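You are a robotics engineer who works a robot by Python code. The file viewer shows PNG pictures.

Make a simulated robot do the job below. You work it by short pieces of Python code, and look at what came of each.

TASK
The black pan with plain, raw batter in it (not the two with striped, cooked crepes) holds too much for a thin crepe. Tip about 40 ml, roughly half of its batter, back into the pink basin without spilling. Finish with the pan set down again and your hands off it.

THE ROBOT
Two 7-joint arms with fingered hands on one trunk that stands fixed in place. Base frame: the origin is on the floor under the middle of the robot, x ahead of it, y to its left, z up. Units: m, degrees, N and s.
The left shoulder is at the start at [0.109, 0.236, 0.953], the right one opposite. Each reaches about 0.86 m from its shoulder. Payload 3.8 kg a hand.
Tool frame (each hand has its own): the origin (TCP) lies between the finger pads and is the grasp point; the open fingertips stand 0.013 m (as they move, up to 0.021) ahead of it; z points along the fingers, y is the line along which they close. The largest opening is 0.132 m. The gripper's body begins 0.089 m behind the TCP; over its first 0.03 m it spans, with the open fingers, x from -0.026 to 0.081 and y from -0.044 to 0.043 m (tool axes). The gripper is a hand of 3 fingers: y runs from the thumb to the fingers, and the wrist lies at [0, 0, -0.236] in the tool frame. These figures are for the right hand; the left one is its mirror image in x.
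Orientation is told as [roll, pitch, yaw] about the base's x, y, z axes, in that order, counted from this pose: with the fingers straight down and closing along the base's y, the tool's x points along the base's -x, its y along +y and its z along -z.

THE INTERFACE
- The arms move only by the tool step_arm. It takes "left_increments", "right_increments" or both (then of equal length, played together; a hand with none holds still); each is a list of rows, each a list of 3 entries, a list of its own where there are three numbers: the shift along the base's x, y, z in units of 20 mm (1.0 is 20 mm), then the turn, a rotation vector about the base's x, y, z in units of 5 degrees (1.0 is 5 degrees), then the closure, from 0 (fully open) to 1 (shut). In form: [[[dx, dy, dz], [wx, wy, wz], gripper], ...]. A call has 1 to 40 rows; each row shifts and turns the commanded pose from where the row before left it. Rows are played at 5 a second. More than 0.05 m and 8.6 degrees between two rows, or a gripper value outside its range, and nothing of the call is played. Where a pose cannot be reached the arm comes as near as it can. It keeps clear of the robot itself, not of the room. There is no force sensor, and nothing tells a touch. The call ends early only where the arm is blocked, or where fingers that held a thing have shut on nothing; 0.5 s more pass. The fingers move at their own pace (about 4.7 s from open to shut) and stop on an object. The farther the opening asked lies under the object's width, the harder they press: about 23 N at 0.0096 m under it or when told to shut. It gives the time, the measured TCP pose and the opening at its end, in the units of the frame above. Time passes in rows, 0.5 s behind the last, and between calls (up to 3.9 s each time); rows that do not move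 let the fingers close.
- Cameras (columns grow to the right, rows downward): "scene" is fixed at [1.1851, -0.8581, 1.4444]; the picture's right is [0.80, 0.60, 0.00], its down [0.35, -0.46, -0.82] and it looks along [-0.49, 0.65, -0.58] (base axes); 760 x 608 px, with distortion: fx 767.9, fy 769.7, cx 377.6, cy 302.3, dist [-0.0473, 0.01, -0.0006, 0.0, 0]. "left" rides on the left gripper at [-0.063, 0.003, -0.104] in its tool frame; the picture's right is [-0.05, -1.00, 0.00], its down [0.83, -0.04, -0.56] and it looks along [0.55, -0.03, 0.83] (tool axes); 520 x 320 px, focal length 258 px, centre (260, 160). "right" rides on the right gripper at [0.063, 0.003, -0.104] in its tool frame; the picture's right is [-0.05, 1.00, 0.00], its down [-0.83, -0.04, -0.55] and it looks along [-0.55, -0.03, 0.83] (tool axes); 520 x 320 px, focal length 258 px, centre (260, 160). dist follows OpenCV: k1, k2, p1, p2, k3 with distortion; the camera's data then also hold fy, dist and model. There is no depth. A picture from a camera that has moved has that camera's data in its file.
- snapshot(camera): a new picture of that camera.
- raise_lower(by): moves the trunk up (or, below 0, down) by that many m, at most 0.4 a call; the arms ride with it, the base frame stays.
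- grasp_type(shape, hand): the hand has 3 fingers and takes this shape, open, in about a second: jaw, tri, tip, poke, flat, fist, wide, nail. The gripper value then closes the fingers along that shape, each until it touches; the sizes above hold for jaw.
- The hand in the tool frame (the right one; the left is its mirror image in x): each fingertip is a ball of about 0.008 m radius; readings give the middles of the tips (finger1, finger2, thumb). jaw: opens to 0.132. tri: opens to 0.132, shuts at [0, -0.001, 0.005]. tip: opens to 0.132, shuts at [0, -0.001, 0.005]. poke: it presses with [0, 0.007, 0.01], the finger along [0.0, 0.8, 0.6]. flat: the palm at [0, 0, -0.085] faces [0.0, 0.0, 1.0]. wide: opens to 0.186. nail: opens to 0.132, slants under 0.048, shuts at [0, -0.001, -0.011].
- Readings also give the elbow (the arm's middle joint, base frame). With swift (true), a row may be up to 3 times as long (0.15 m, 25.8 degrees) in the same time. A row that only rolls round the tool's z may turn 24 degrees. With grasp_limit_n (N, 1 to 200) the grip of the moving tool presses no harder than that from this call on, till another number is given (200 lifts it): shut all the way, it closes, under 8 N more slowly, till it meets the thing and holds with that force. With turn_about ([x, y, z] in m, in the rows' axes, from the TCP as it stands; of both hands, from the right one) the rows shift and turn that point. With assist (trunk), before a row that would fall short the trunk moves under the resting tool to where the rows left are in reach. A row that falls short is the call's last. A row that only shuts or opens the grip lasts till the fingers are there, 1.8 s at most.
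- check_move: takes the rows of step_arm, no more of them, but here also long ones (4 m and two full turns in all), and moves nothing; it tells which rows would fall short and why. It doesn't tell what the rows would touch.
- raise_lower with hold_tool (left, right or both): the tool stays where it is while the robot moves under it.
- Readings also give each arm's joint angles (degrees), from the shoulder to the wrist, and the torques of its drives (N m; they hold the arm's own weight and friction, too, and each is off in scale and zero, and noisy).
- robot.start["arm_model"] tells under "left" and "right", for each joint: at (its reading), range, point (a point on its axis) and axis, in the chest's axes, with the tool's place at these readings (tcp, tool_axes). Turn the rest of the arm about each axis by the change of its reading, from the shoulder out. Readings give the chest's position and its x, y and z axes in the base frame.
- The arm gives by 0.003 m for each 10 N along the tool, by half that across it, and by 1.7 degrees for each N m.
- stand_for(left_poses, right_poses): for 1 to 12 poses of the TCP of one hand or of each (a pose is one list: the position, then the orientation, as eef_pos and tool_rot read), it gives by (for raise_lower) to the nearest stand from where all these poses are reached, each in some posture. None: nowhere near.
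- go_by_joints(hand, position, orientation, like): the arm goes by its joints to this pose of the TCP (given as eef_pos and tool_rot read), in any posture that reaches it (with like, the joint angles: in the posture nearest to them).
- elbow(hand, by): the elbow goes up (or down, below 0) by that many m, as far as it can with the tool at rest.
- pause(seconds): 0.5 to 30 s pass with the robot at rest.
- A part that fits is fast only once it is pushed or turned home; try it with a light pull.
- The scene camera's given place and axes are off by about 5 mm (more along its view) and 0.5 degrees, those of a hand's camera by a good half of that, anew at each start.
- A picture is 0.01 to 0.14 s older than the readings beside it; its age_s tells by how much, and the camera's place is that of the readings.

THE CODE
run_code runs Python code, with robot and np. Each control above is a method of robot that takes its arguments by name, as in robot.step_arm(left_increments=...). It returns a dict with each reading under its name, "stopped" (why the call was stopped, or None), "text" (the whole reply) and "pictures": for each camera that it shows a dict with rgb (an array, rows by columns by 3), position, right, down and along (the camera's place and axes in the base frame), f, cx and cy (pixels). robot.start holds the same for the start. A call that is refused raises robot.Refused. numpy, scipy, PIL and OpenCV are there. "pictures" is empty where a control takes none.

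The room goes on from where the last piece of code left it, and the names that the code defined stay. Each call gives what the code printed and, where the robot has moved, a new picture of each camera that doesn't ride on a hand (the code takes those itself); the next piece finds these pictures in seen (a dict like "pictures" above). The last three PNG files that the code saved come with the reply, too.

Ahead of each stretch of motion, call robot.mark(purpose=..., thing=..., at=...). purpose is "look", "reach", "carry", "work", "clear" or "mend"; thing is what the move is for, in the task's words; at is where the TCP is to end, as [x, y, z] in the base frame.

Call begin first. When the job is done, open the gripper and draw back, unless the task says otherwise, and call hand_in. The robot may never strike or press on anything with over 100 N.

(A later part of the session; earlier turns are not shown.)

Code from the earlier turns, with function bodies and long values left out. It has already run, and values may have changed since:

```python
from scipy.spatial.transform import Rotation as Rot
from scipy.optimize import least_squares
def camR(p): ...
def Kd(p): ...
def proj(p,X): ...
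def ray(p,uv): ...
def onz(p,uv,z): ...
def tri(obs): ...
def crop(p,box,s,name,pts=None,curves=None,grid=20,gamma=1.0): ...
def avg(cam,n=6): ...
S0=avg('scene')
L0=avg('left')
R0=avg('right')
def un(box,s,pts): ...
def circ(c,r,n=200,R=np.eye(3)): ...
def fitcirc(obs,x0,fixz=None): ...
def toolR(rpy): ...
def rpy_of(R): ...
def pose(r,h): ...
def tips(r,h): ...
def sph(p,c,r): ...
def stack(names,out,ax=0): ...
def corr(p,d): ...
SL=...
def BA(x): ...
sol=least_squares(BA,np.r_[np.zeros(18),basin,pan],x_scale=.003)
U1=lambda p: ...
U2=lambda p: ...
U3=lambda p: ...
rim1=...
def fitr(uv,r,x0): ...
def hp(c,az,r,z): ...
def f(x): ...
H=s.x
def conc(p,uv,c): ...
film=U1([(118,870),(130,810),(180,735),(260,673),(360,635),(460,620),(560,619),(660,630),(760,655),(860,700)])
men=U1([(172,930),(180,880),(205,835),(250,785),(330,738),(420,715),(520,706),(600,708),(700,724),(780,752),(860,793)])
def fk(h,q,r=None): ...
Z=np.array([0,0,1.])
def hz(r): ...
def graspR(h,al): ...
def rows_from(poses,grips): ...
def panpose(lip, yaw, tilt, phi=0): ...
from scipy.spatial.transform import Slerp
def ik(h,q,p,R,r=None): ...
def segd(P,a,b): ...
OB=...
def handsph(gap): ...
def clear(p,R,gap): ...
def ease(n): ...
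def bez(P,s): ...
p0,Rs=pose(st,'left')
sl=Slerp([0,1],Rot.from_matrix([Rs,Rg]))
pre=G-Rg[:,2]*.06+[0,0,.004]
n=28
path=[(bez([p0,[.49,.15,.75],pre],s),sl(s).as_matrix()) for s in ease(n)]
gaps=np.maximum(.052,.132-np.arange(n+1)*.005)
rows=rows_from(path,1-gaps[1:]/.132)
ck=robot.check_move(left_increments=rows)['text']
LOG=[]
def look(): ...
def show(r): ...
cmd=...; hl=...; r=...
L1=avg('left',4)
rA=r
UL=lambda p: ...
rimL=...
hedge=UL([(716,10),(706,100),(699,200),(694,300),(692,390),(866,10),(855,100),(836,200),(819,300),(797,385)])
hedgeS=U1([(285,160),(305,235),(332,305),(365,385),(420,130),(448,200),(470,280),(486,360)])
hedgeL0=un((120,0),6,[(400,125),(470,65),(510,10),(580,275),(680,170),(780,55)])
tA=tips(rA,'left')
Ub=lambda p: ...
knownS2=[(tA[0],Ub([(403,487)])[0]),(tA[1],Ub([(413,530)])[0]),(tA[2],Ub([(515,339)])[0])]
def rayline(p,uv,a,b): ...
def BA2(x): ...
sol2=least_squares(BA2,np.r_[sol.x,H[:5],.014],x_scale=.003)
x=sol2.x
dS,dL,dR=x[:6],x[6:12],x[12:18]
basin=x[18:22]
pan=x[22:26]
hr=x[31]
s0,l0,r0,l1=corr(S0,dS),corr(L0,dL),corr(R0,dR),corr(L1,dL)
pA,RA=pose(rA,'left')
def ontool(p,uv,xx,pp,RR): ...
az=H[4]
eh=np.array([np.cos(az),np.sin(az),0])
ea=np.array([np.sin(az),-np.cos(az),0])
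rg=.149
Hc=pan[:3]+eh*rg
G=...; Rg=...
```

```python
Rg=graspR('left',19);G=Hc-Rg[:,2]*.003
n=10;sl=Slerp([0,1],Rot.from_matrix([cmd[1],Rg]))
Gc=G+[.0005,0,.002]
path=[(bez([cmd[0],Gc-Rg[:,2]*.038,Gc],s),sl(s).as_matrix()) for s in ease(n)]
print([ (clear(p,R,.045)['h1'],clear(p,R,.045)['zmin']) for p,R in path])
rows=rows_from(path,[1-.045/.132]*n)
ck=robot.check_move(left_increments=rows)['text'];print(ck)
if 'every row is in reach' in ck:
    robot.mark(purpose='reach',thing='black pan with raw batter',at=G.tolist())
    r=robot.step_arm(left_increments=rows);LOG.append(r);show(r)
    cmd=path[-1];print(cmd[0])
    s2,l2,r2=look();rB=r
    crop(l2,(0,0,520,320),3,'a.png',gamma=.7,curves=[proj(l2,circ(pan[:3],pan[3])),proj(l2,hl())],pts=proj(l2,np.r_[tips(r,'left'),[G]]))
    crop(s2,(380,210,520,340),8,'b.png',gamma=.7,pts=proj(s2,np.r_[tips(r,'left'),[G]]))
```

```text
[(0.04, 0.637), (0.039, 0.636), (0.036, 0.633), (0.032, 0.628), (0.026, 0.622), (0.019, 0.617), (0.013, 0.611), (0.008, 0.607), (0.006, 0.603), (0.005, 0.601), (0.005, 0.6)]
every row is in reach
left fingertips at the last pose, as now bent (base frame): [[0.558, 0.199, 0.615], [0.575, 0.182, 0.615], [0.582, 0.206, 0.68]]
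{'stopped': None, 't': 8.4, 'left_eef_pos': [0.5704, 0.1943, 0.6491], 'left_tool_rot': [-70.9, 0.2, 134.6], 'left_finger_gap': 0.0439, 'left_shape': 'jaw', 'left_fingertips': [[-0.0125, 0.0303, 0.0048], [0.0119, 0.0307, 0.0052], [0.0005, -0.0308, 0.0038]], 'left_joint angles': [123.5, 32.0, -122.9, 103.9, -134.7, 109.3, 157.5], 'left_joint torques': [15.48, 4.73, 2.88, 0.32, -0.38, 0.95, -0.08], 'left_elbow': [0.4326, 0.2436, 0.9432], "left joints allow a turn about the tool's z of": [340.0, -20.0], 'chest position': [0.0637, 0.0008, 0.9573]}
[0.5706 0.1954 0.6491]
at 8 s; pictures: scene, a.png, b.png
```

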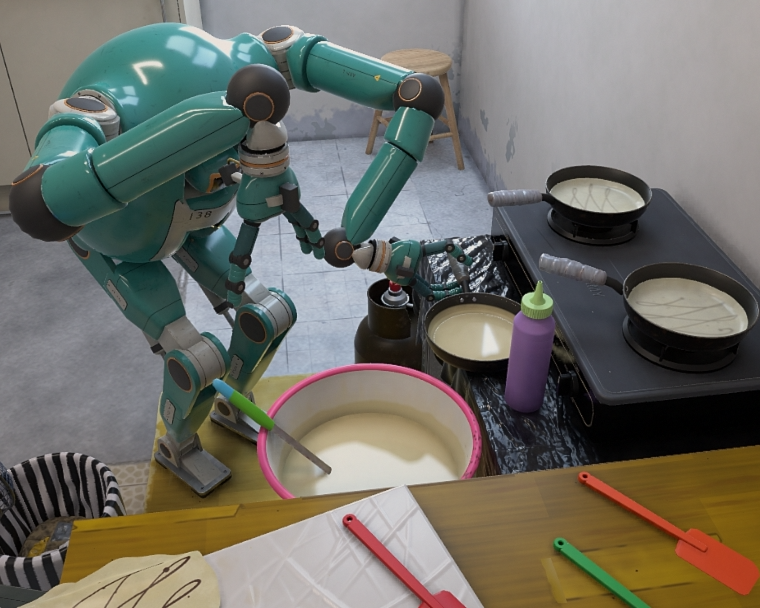

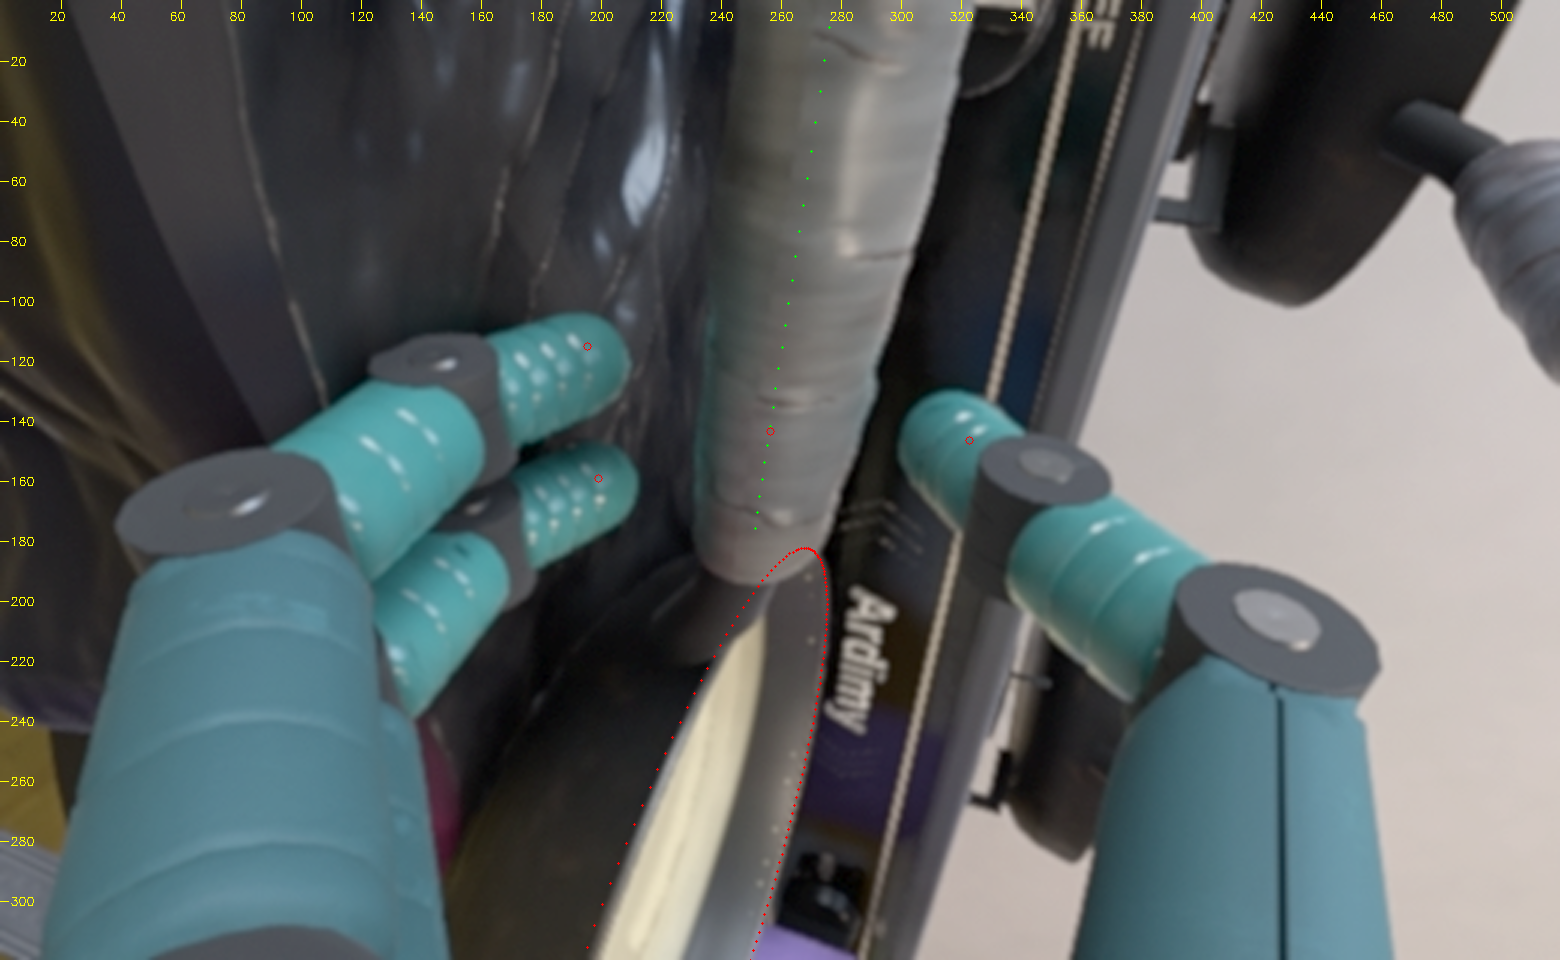

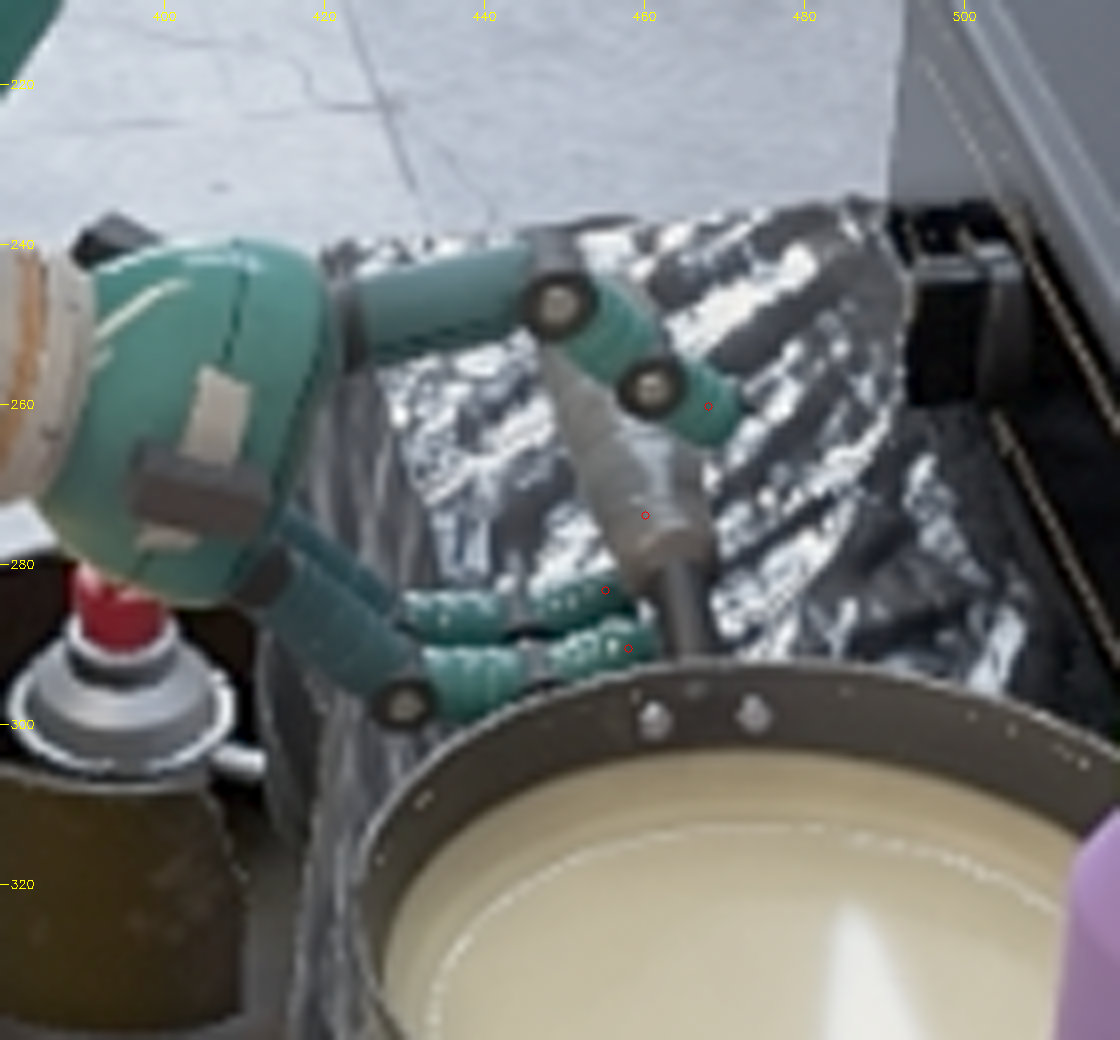

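```python
G=cmd[0]+[0,0,.002]
path=[cmd,(G,Rg),(G,Rg),(G,Rg)]
robot.mark(purpose='reach',thing='black pan with raw batter',at=G.tolist())
r=robot.step_arm(left_increments=rows_from(path,[.75,1,1]));LOG.append(r);show(r);cmd=path[-1];rC=r
s3,l3,r3=look()
crop(l3,(0,0,520,320),3,'a.png',gamma=.7,curves=[proj(l3,circ(pan[:3],pan[3])),proj(l3,hl())],pts=proj(l3,tips(r,'left')))
crop(s3,(380,210,560,390),6,'b.png',gamma=.7,curves=[proj(s3,circ(pan[:3],pan[3]))])
```

```text
{'stopped': None, 't': 10.1, 'left_eef_pos': [0.5703, 0.1948, 0.6493], 'left_tool_rot': [-70.9, 0.1, 134.5], 'left_finger_gap': 0.0227, 'left_shape': 'jaw', 'left_fingertips': [[-0.0127, 0.018, 0.0034], [0.0114, 0.0201, 0.0052], [-0.0002, -0.0191, 0.0021]], 'left_joint angles': [123.7, 32.2, -122.9, 104.2, -134.6, 109.3, 157.4], 'left_joint torques': [16.02, 4.37, 3.28, 0.91, -0.37, 0.97, -0.03], 'left_elbow': [0.4321, 0.2414, 0.9454], "left joints allow a turn about the tool's z of": [340.0, -20.0], 'chest position': [0.0637, 0.0007, 0.9573]}
at 10 s; pictures: scene, a.png, b.png
```

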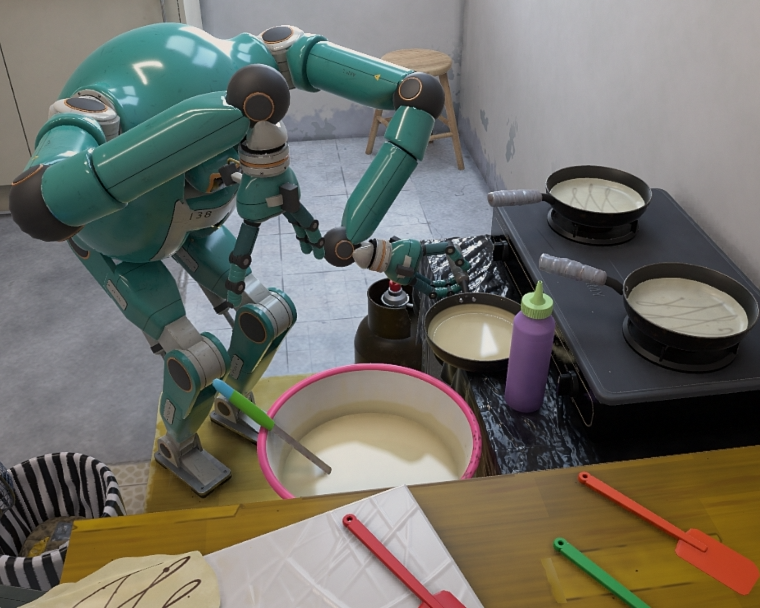

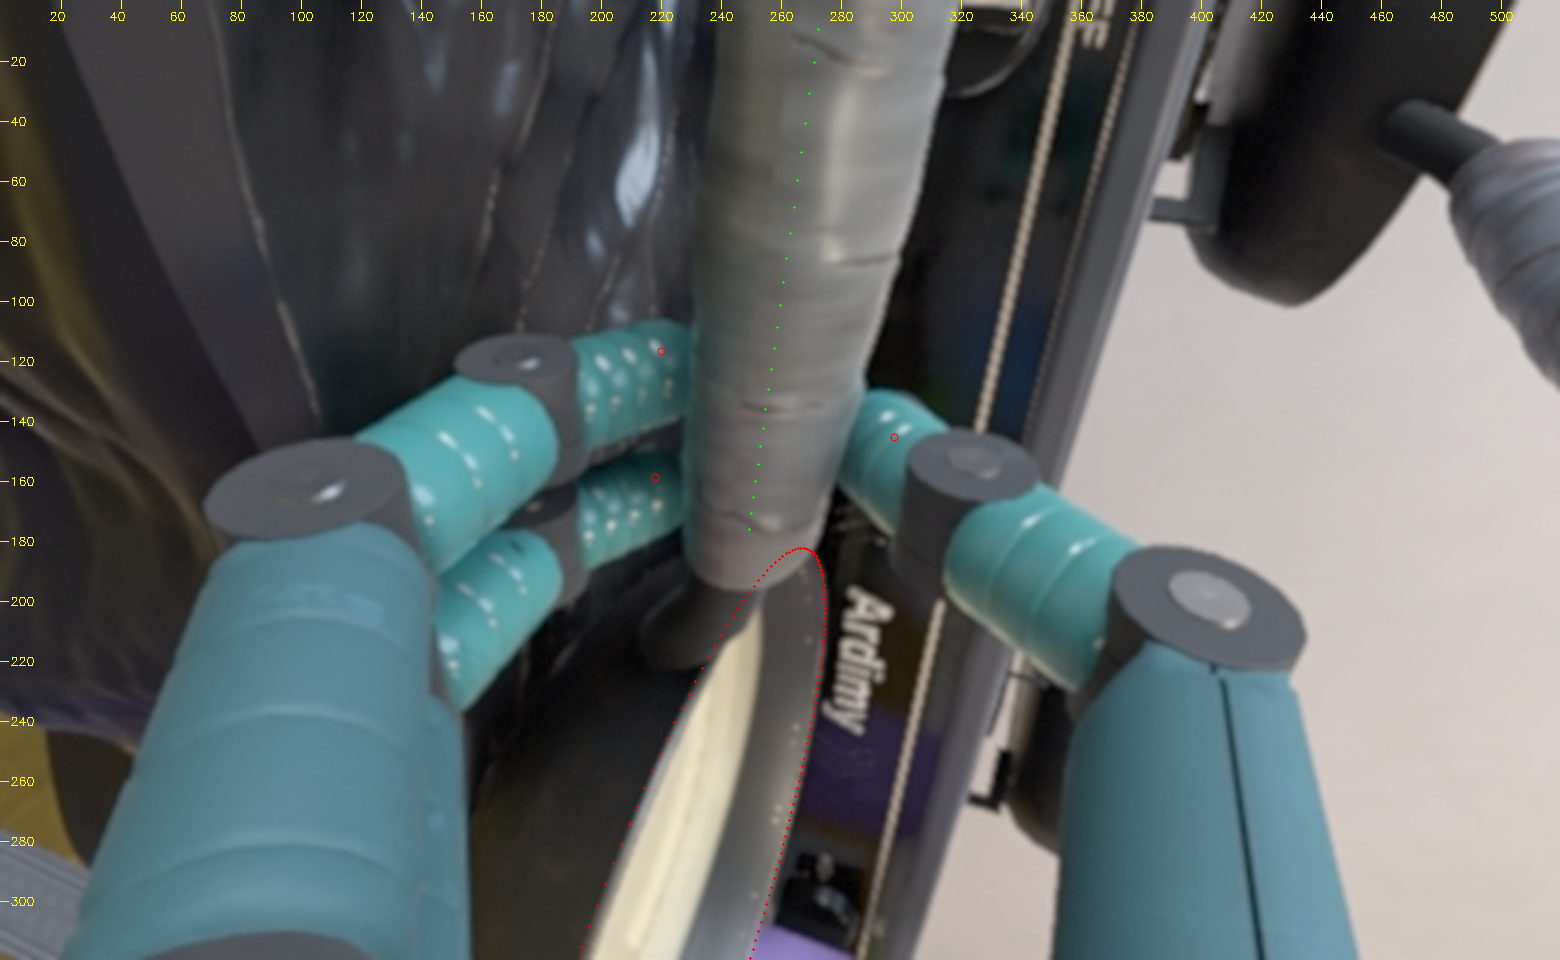

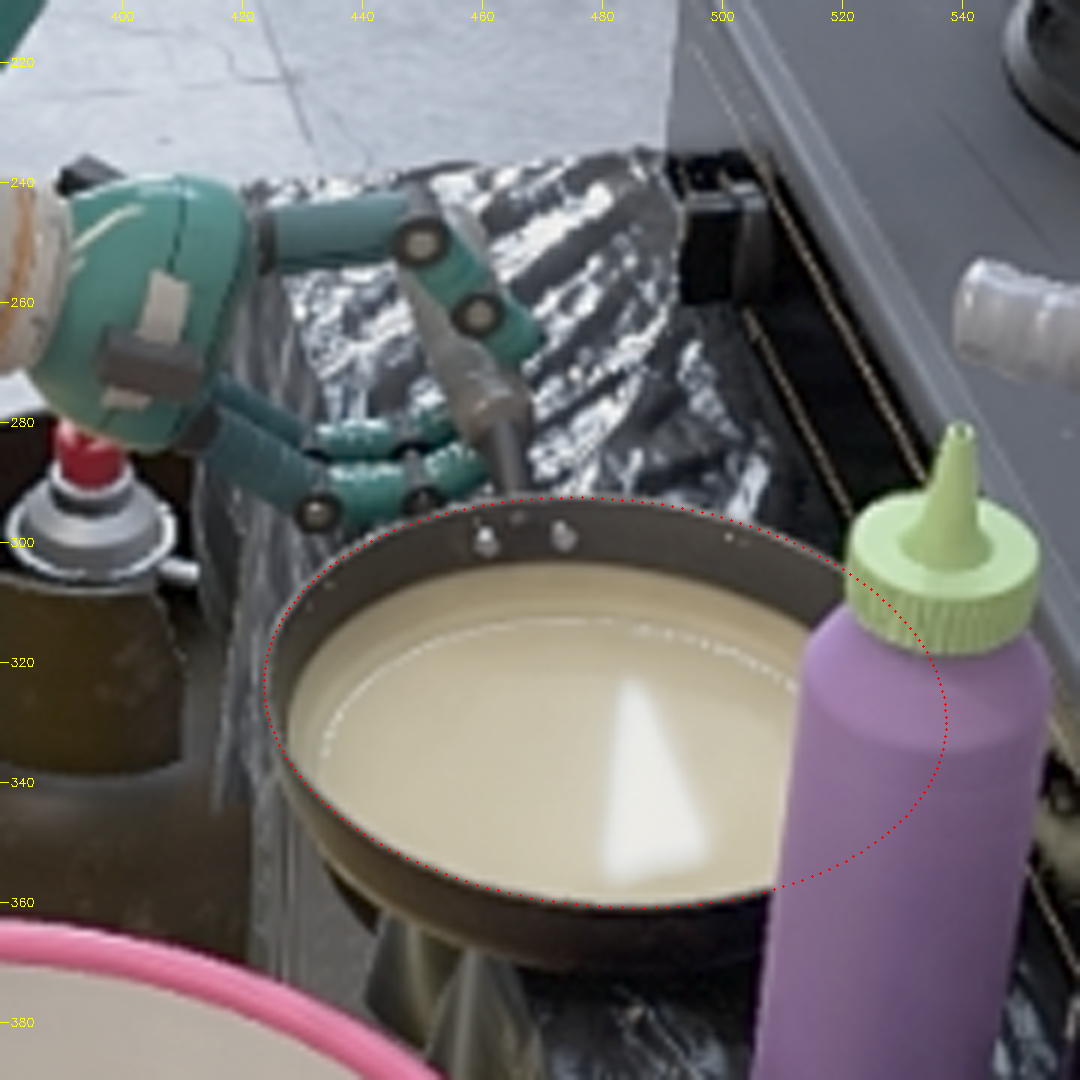

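```python
n=7
path=[(G+np.array([0,0,.025])*s,Rg) for s in ease(n)]
robot.mark(purpose='carry',thing='black pan with raw batter',at=path[-1][0].tolist())
r=robot.step_arm(left_increments=rows_from(path,[1]*n));LOG.append(r);show(r);cmd=path[-1];rD=r
s4,l4,r4=look()
crop(l4,(0,0,520,320),3,'a.png',gamma=.7,curves=[proj(l4,circ(pan[:3]+[0,0,.025],pan[3]))],pts=proj(l4,tips(r,'left')))
crop(s4,(380,210,560,390),6,'b.png',gamma=.7,curves=[proj(s4,circ(pan[:3]+[0,0,.025],pan[3]))])
```

```text
{'stopped': None, 't': 11.9, 'left_eef_pos': [0.5711, 0.1952, 0.6751], 'left_tool_rot': [-70.9, -0.4, 134.3], 'left_finger_gap': 0.0224, 'left_shape': 'jaw', 'left_fingertips': [[-0.0116, 0.0169, 0.0035], [0.012, 0.0217, 0.006], [0.0001, -0.0186, 0.0027]], 'left_joint angles': [126.5, 34.3, -121.8, 107.6, -133.5, 110.6, 156.1], 'left_joint torques': [17.29, 4.18, 3.35, -0.81, -1.09, 1.8, 0.39], 'left_elbow': [0.4336, 0.2469, 0.9641], "left joints allow a turn about the tool's z of": [340.0, -20.0], 'chest position': [0.0639, 0.0007, 0.9573]}
at 12 s; pictures: scene, a.png, b.png
```

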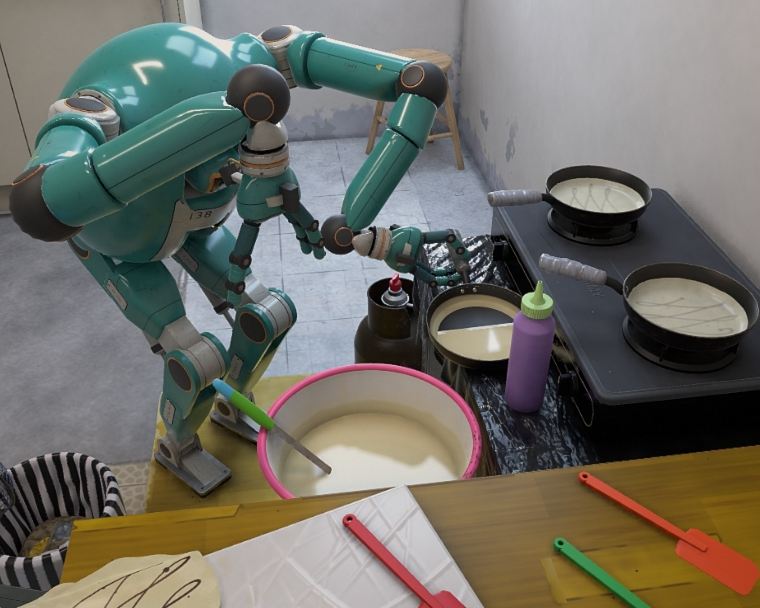

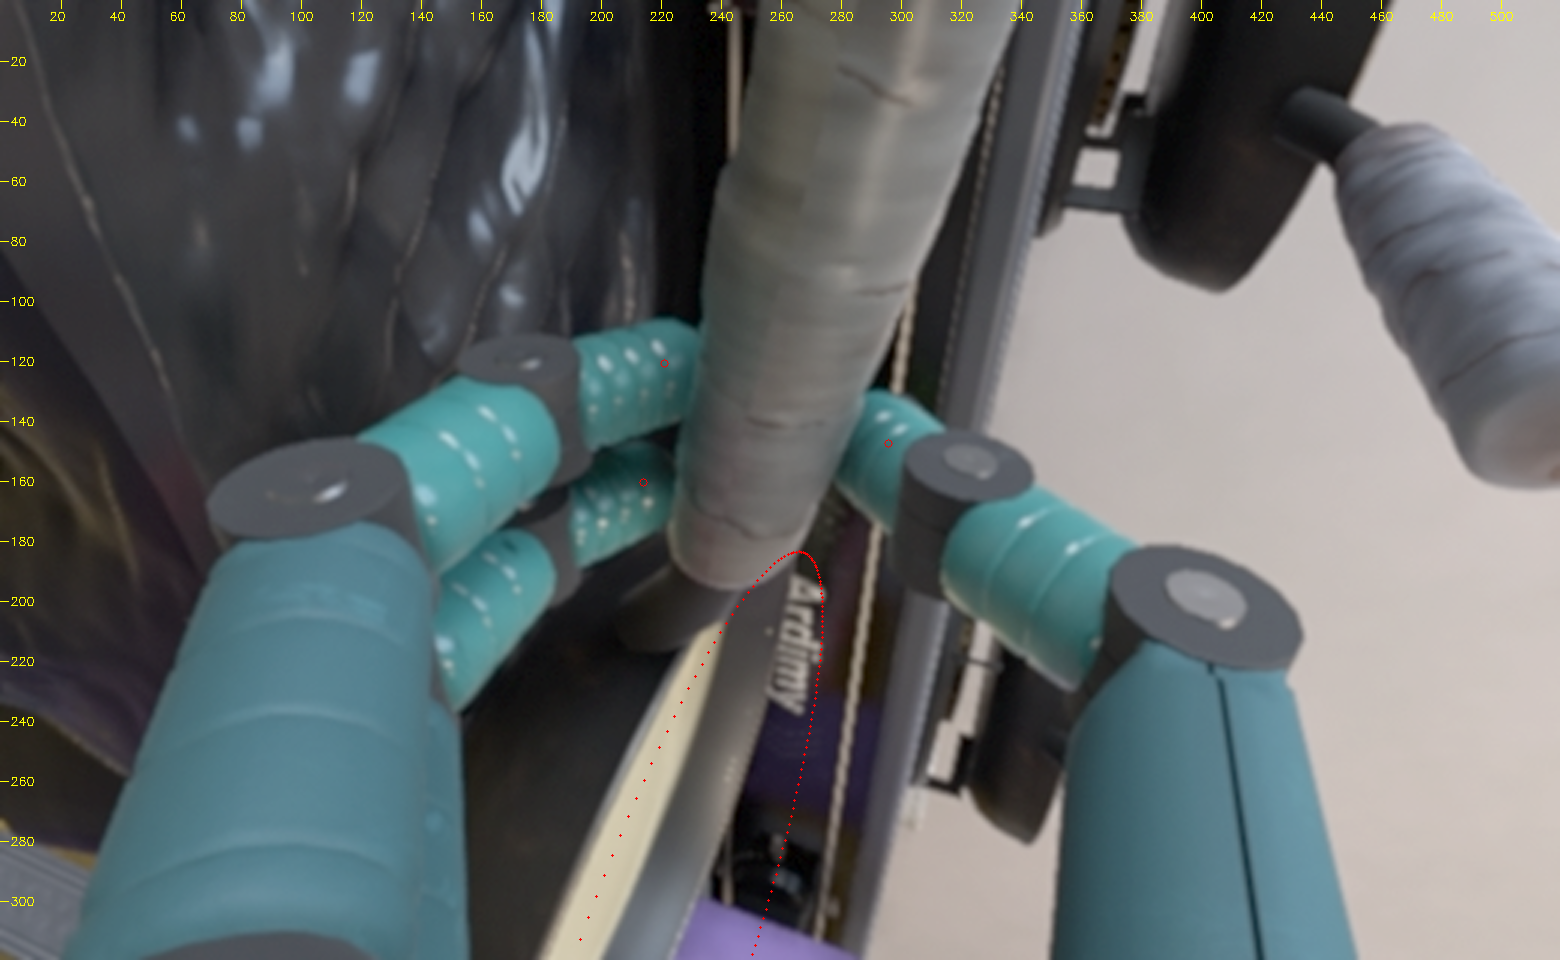

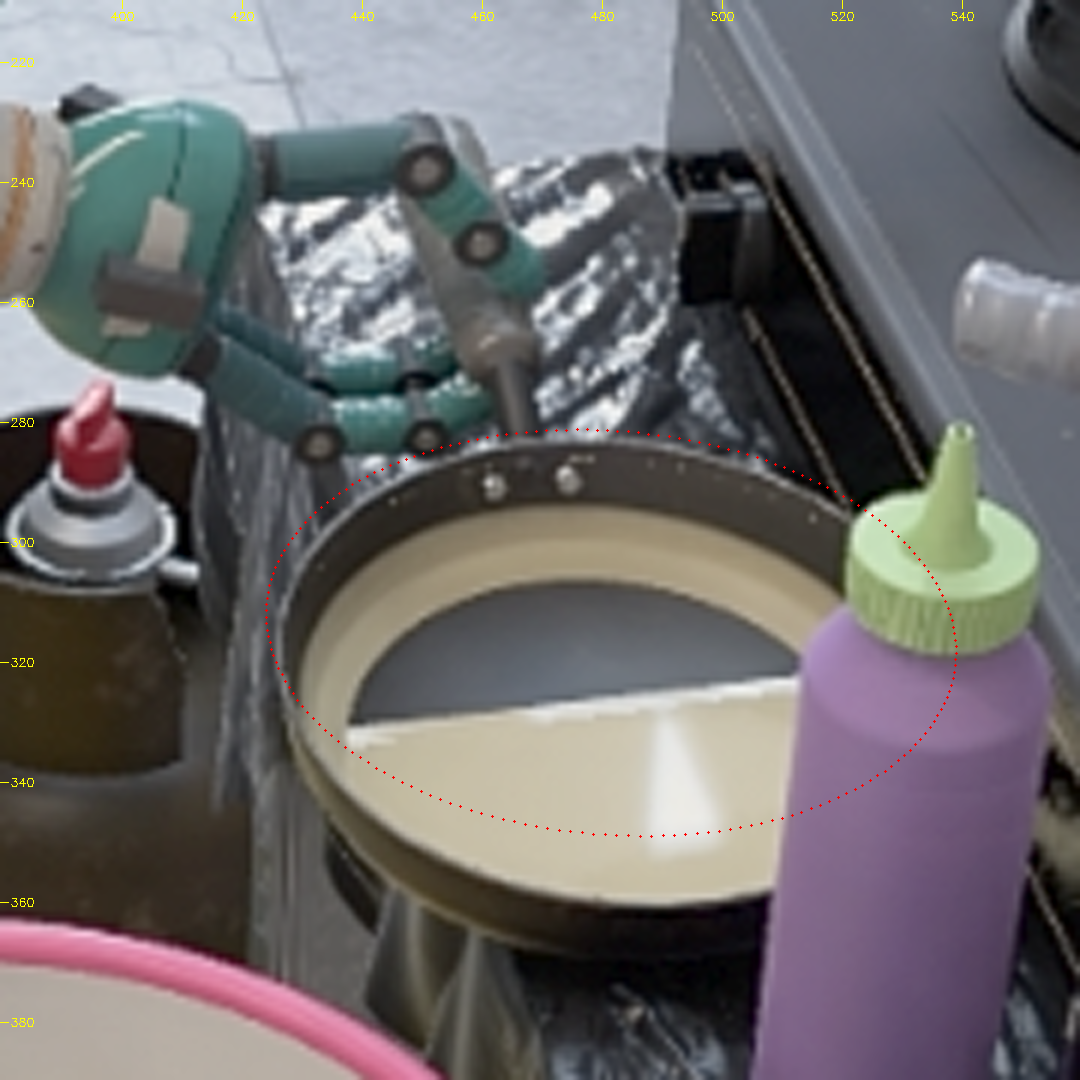

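```python
def wrench(r,base):
    t,Rt,pts,axs=fk('left',r['left_joint angles'],r)
    J=np.c_[np.cross(axs,t-pts)[:,2],axs@ea,axs@eh]
    d=np.array(r['left_joint torques'])-base;w=1/np.array([.6,.6,.4,.4,.08,.08,.05])
    return np.linalg.lstsq(J*w[:,None],d*w,rcond=None)[0],J
base=(np.array(rB['left_joint torques'])+rC['left_joint torques'])/2
print(wrench(rD,base))
Rp0=np.c_[-eh,np.cross(Z,-eh),Z]   # pan frame: x to the lip, z up, origin at rim centre
def circres(p,uv,c,R,rad,dz=0):
    t=np.linspace(0,2*np.pi,721);C=proj(p,c+np.c_[rad*np.cos(t),rad*np.sin(t),0*t+dz]@R.T)
    i=np.argmin(((uv[:,None]-(C[:-1]+C[1:])[None]/2)**2).sum(2),1);T=C[i+1]-C[i];T/=np.linalg.norm(T,axis=1,keepdims=True);e=uv-C[i]
    return e[:,0]*T[:,1]-e[:,1]*T[:,0]
Ub=lambda p:un((380,210),6,p)
rim4=Ub([(284,640),(300,575),(350,512),(430,462),(520,439),(600,436),(700,450),(790,484),(295,715),(350,795),(440,858),(540,893),(650,906),(750,897)])
Hloc=np.array([-rg,0,hz(rg)-pan[2]])
def f(x):
    R=Rp0@Rot.from_rotvec(x[3:]).as_matrix()
    return np.r_[circres(s4,rim4,x[:3],R,pan[3])/.4,(x[:3]+R@Hloc-(Hc+[0,0,.025]))/.001]
s=least_squares(f,np.r_[pan[:3]+[0,0,.01],0,.1,0]);print(s.x[:3],np.degrees(s.x[3:]),s.fun)
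c4=s.x[:3];R4=Rp0@Rot.from_rotvec(s.x[3:]).as_matrix()
print('front bottom',c4+R4@[.075,0,-.04],'rest',pan[2]-.04)
def inpan(p,uv,c,R,z):
    v=ray(p,uv)@R;o=(p['position']-c)@R;return o+v*((z-o[2])/v[:,2])[:,None]
flo=Ub([(353,715),(370,672),(410,632),(470,600),(540,583),(600,581),(670,592),(730,615),(785,652)])
s=least_squares(lambda x:circres(s4,flo,c4,R4,x[0],x[1]),[.075,-.037]);print('floor',s.x,s.fun)
print(inpan(s4,Ub([(360,727),(500,711),(650,692),(790,676)]),c4,R4,s.x[1]))
crop(r4,(400,0,520,180),6,'a.png',gamma=.7,curves=[proj(r4,circ(c4,pan[3],R=R4))])
```

```text
(array([ 1.5691, -0.4906, -0.6619]), array([[ 0.4656, -0.7918, -0.5611],
       [ 0.1109, -0.1974, -0.1389],
       [ 0.0897, -0.7854,  0.6148],
       [-0.0953,  0.4769,  0.5273],
       [-0.0837,  0.6134,  0.3733],
       [ 0.2047,  0.1282, -0.9167],
       [-0.0001, -0.9452,  0.0025]]))
[0.6782 0.0973 0.6467] [0.1173 7.0129 2.0709] [ 1.1091  0.5521  0.1512 -1.1928 -1.1207 -0.5455 -0.1252  1.1113 -0.1218 -0.548  -0.5728 -0.0193  0.4085  0.35   -0.7579  0.707   1.3255]
front bottom [0.7289 0.0497 0.5979] rest 0.598510604380332
floor [ 0.0762 -0.0399] [ 0.1199 -0.2995 -0.1607 -0.1745 -0.2777 -0.2882 -0.1536  0.2524  0.9669]
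[[-0.0244 -0.0691 -0.0399]
 [-0.0243 -0.0264 -0.0399]
 [-0.025   0.02   -0.0399]
 [-0.0249  0.0635 -0.0399]]
at 12 s; pictures: a.png
```

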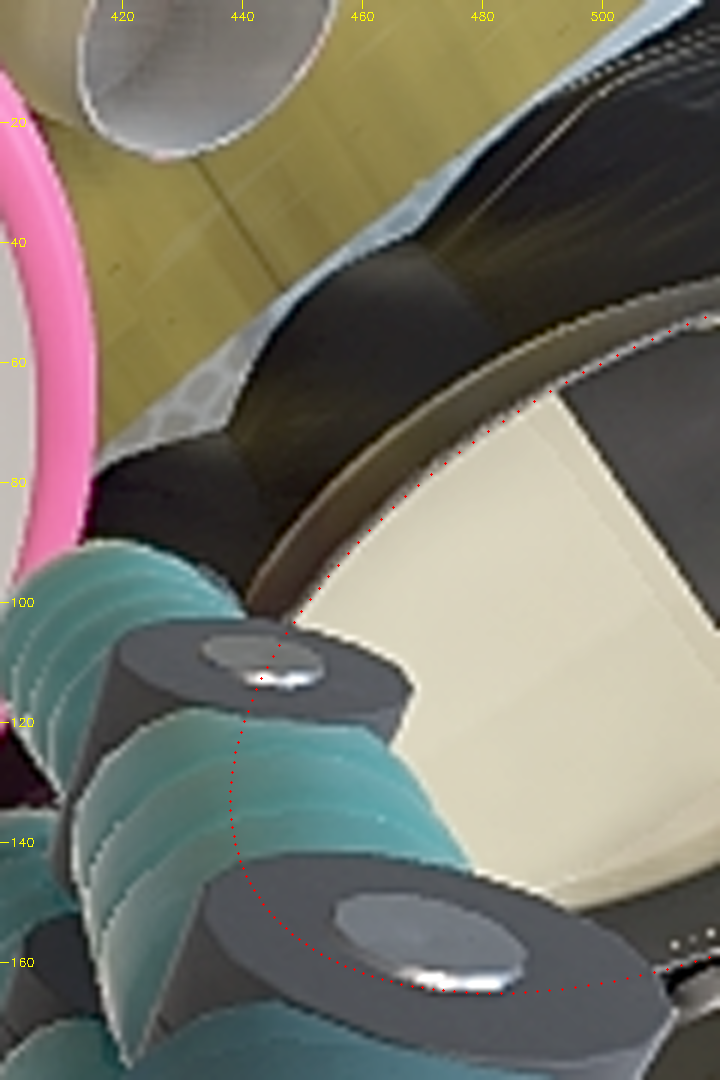

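```python
n=8
path=[(cmd[0]+np.array([0,0,.006])*s,Rot.from_rotvec(-ea*np.radians(9)*s).as_matrix()@cmd[1]) for s in ease(n)]
rows=rows_from(path,[1]*n)
ck=robot.check_move(left_increments=rows)['text'];print(ck)
if 'every row is in reach' in ck:
    robot.mark(purpose='carry',thing='black pan with raw batter',at=path[-1][0].tolist())
    r=robot.step_arm(left_increments=rows);LOG.append(r);show(r);cmd=path[-1];rE=r
    s5,l5,r5=look()
    crop(l5,(0,0,520,320),3,'a.png',gamma=.7,pts=proj(l5,tips(r,'left')))
    crop(s5,(380,210,560,390),6,'b.png',gamma=.7,curves=[proj(s5,circ(pan[:3]+[0,0,.031],pan[3]))])
```

```text
every row is in reach
left fingertips at the last pose, as now bent (base frame): [[0.563, 0.2, 0.662], [0.581, 0.183, 0.661], [0.575, 0.203, 0.697]]
{'stopped': None, 't': 14.0, 'left_eef_pos': [0.5699, 0.1956, 0.6807], 'left_tool_rot': [-71.0, 8.9, 134.3], 'left_finger_gap': 0.0231, 'left_shape': 'jaw', 'left_fingertips': [[-0.0119, 0.0161, 0.0033], [0.0128, 0.0244, 0.0054], [0.0001, -0.0186, 0.0027]], 'left_joint angles': [127.0, 36.0, -122.0, 110.9, -136.7, 110.8, 164.7], 'left_joint torques': [18.05, 5.26, 3.32, -0.29, -1.13, 2.11, 0.59], 'left_elbow': [0.438, 0.2567, 0.9663], "left joints allow a turn about the tool's z of": [350.0, -10.0], 'chest position': [0.064, 0.0012, 0.9566]}
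at 14 s; pictures: scene, a.png, b.png
```

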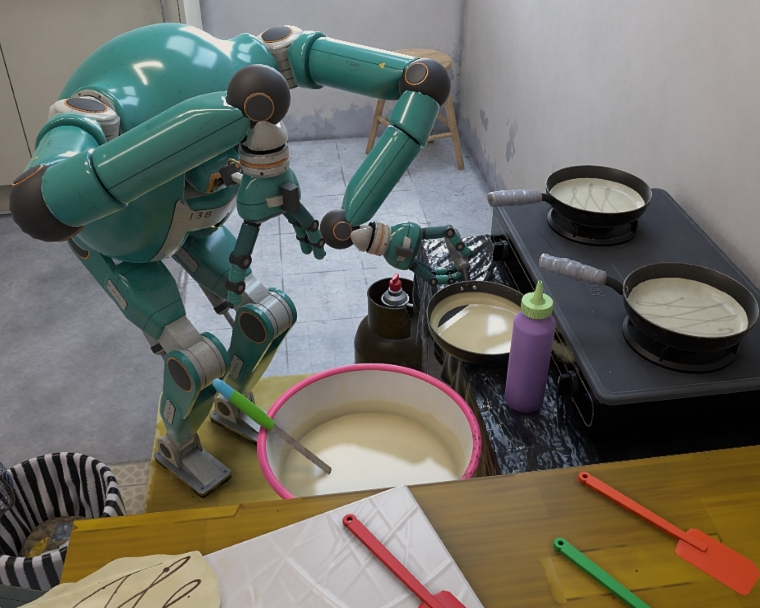

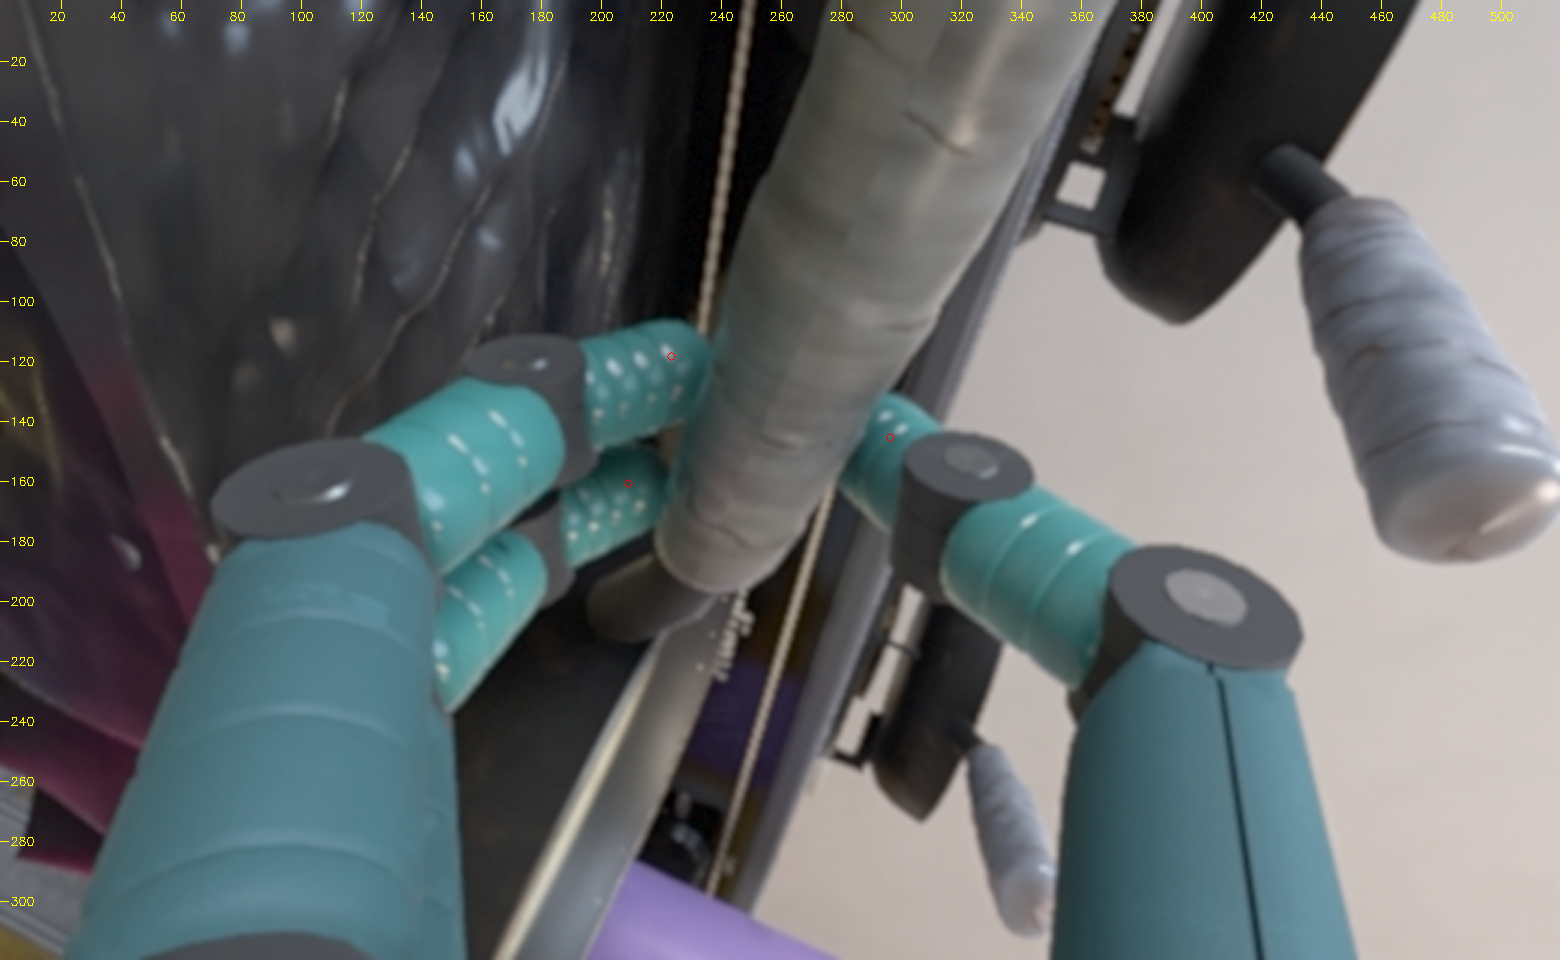

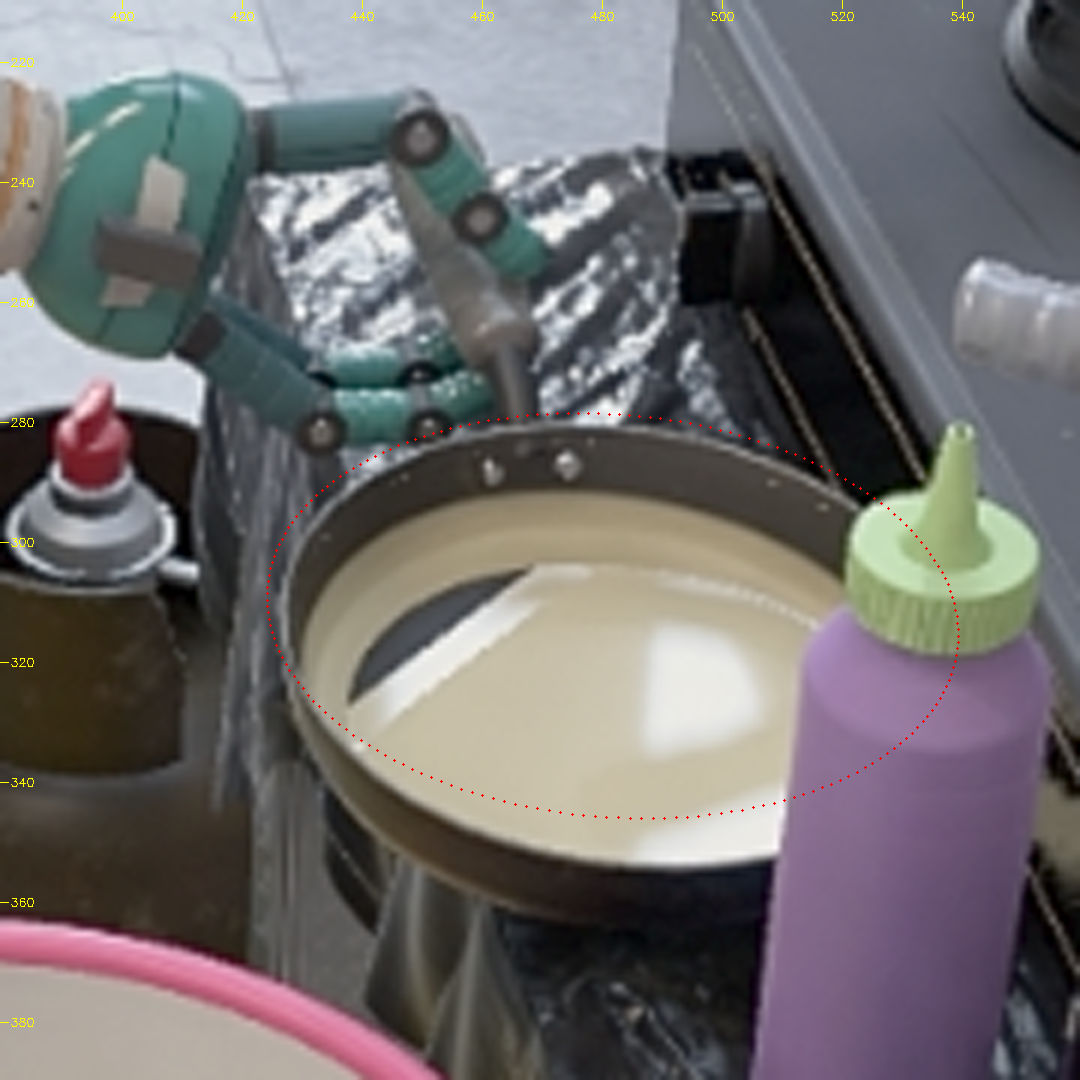

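```python
rr=robot.snapshot(camera='left');print({k:v for k,v in rr.items() if k!='pictures'})
s6,l6,r6=look()
print(np.abs(l6['rgb'].astype(int)-l5['rgb']).mean(),np.abs(s6['rgb'].astype(int)-s5['rgb']).mean())
crop(l5,(140,100,320,320),4,'a1.png',gamma=.6);crop(l6,(140,100,320,320),4,'a2.png',gamma=.6);stack(['a1.png','a2.png'],'a.png',1)
crop(s6,(380,210,560,390),6,'b.png',gamma=.7)
crop(r6,(400,0,520,180),6,'c.png',gamma=.7)
```

```text
{'stopped': None, 'text': 'taken', 'taken': ''}
5.989056490384615 0.424768438365651
at 14 s; pictures: a.png, b.png, c.png
```

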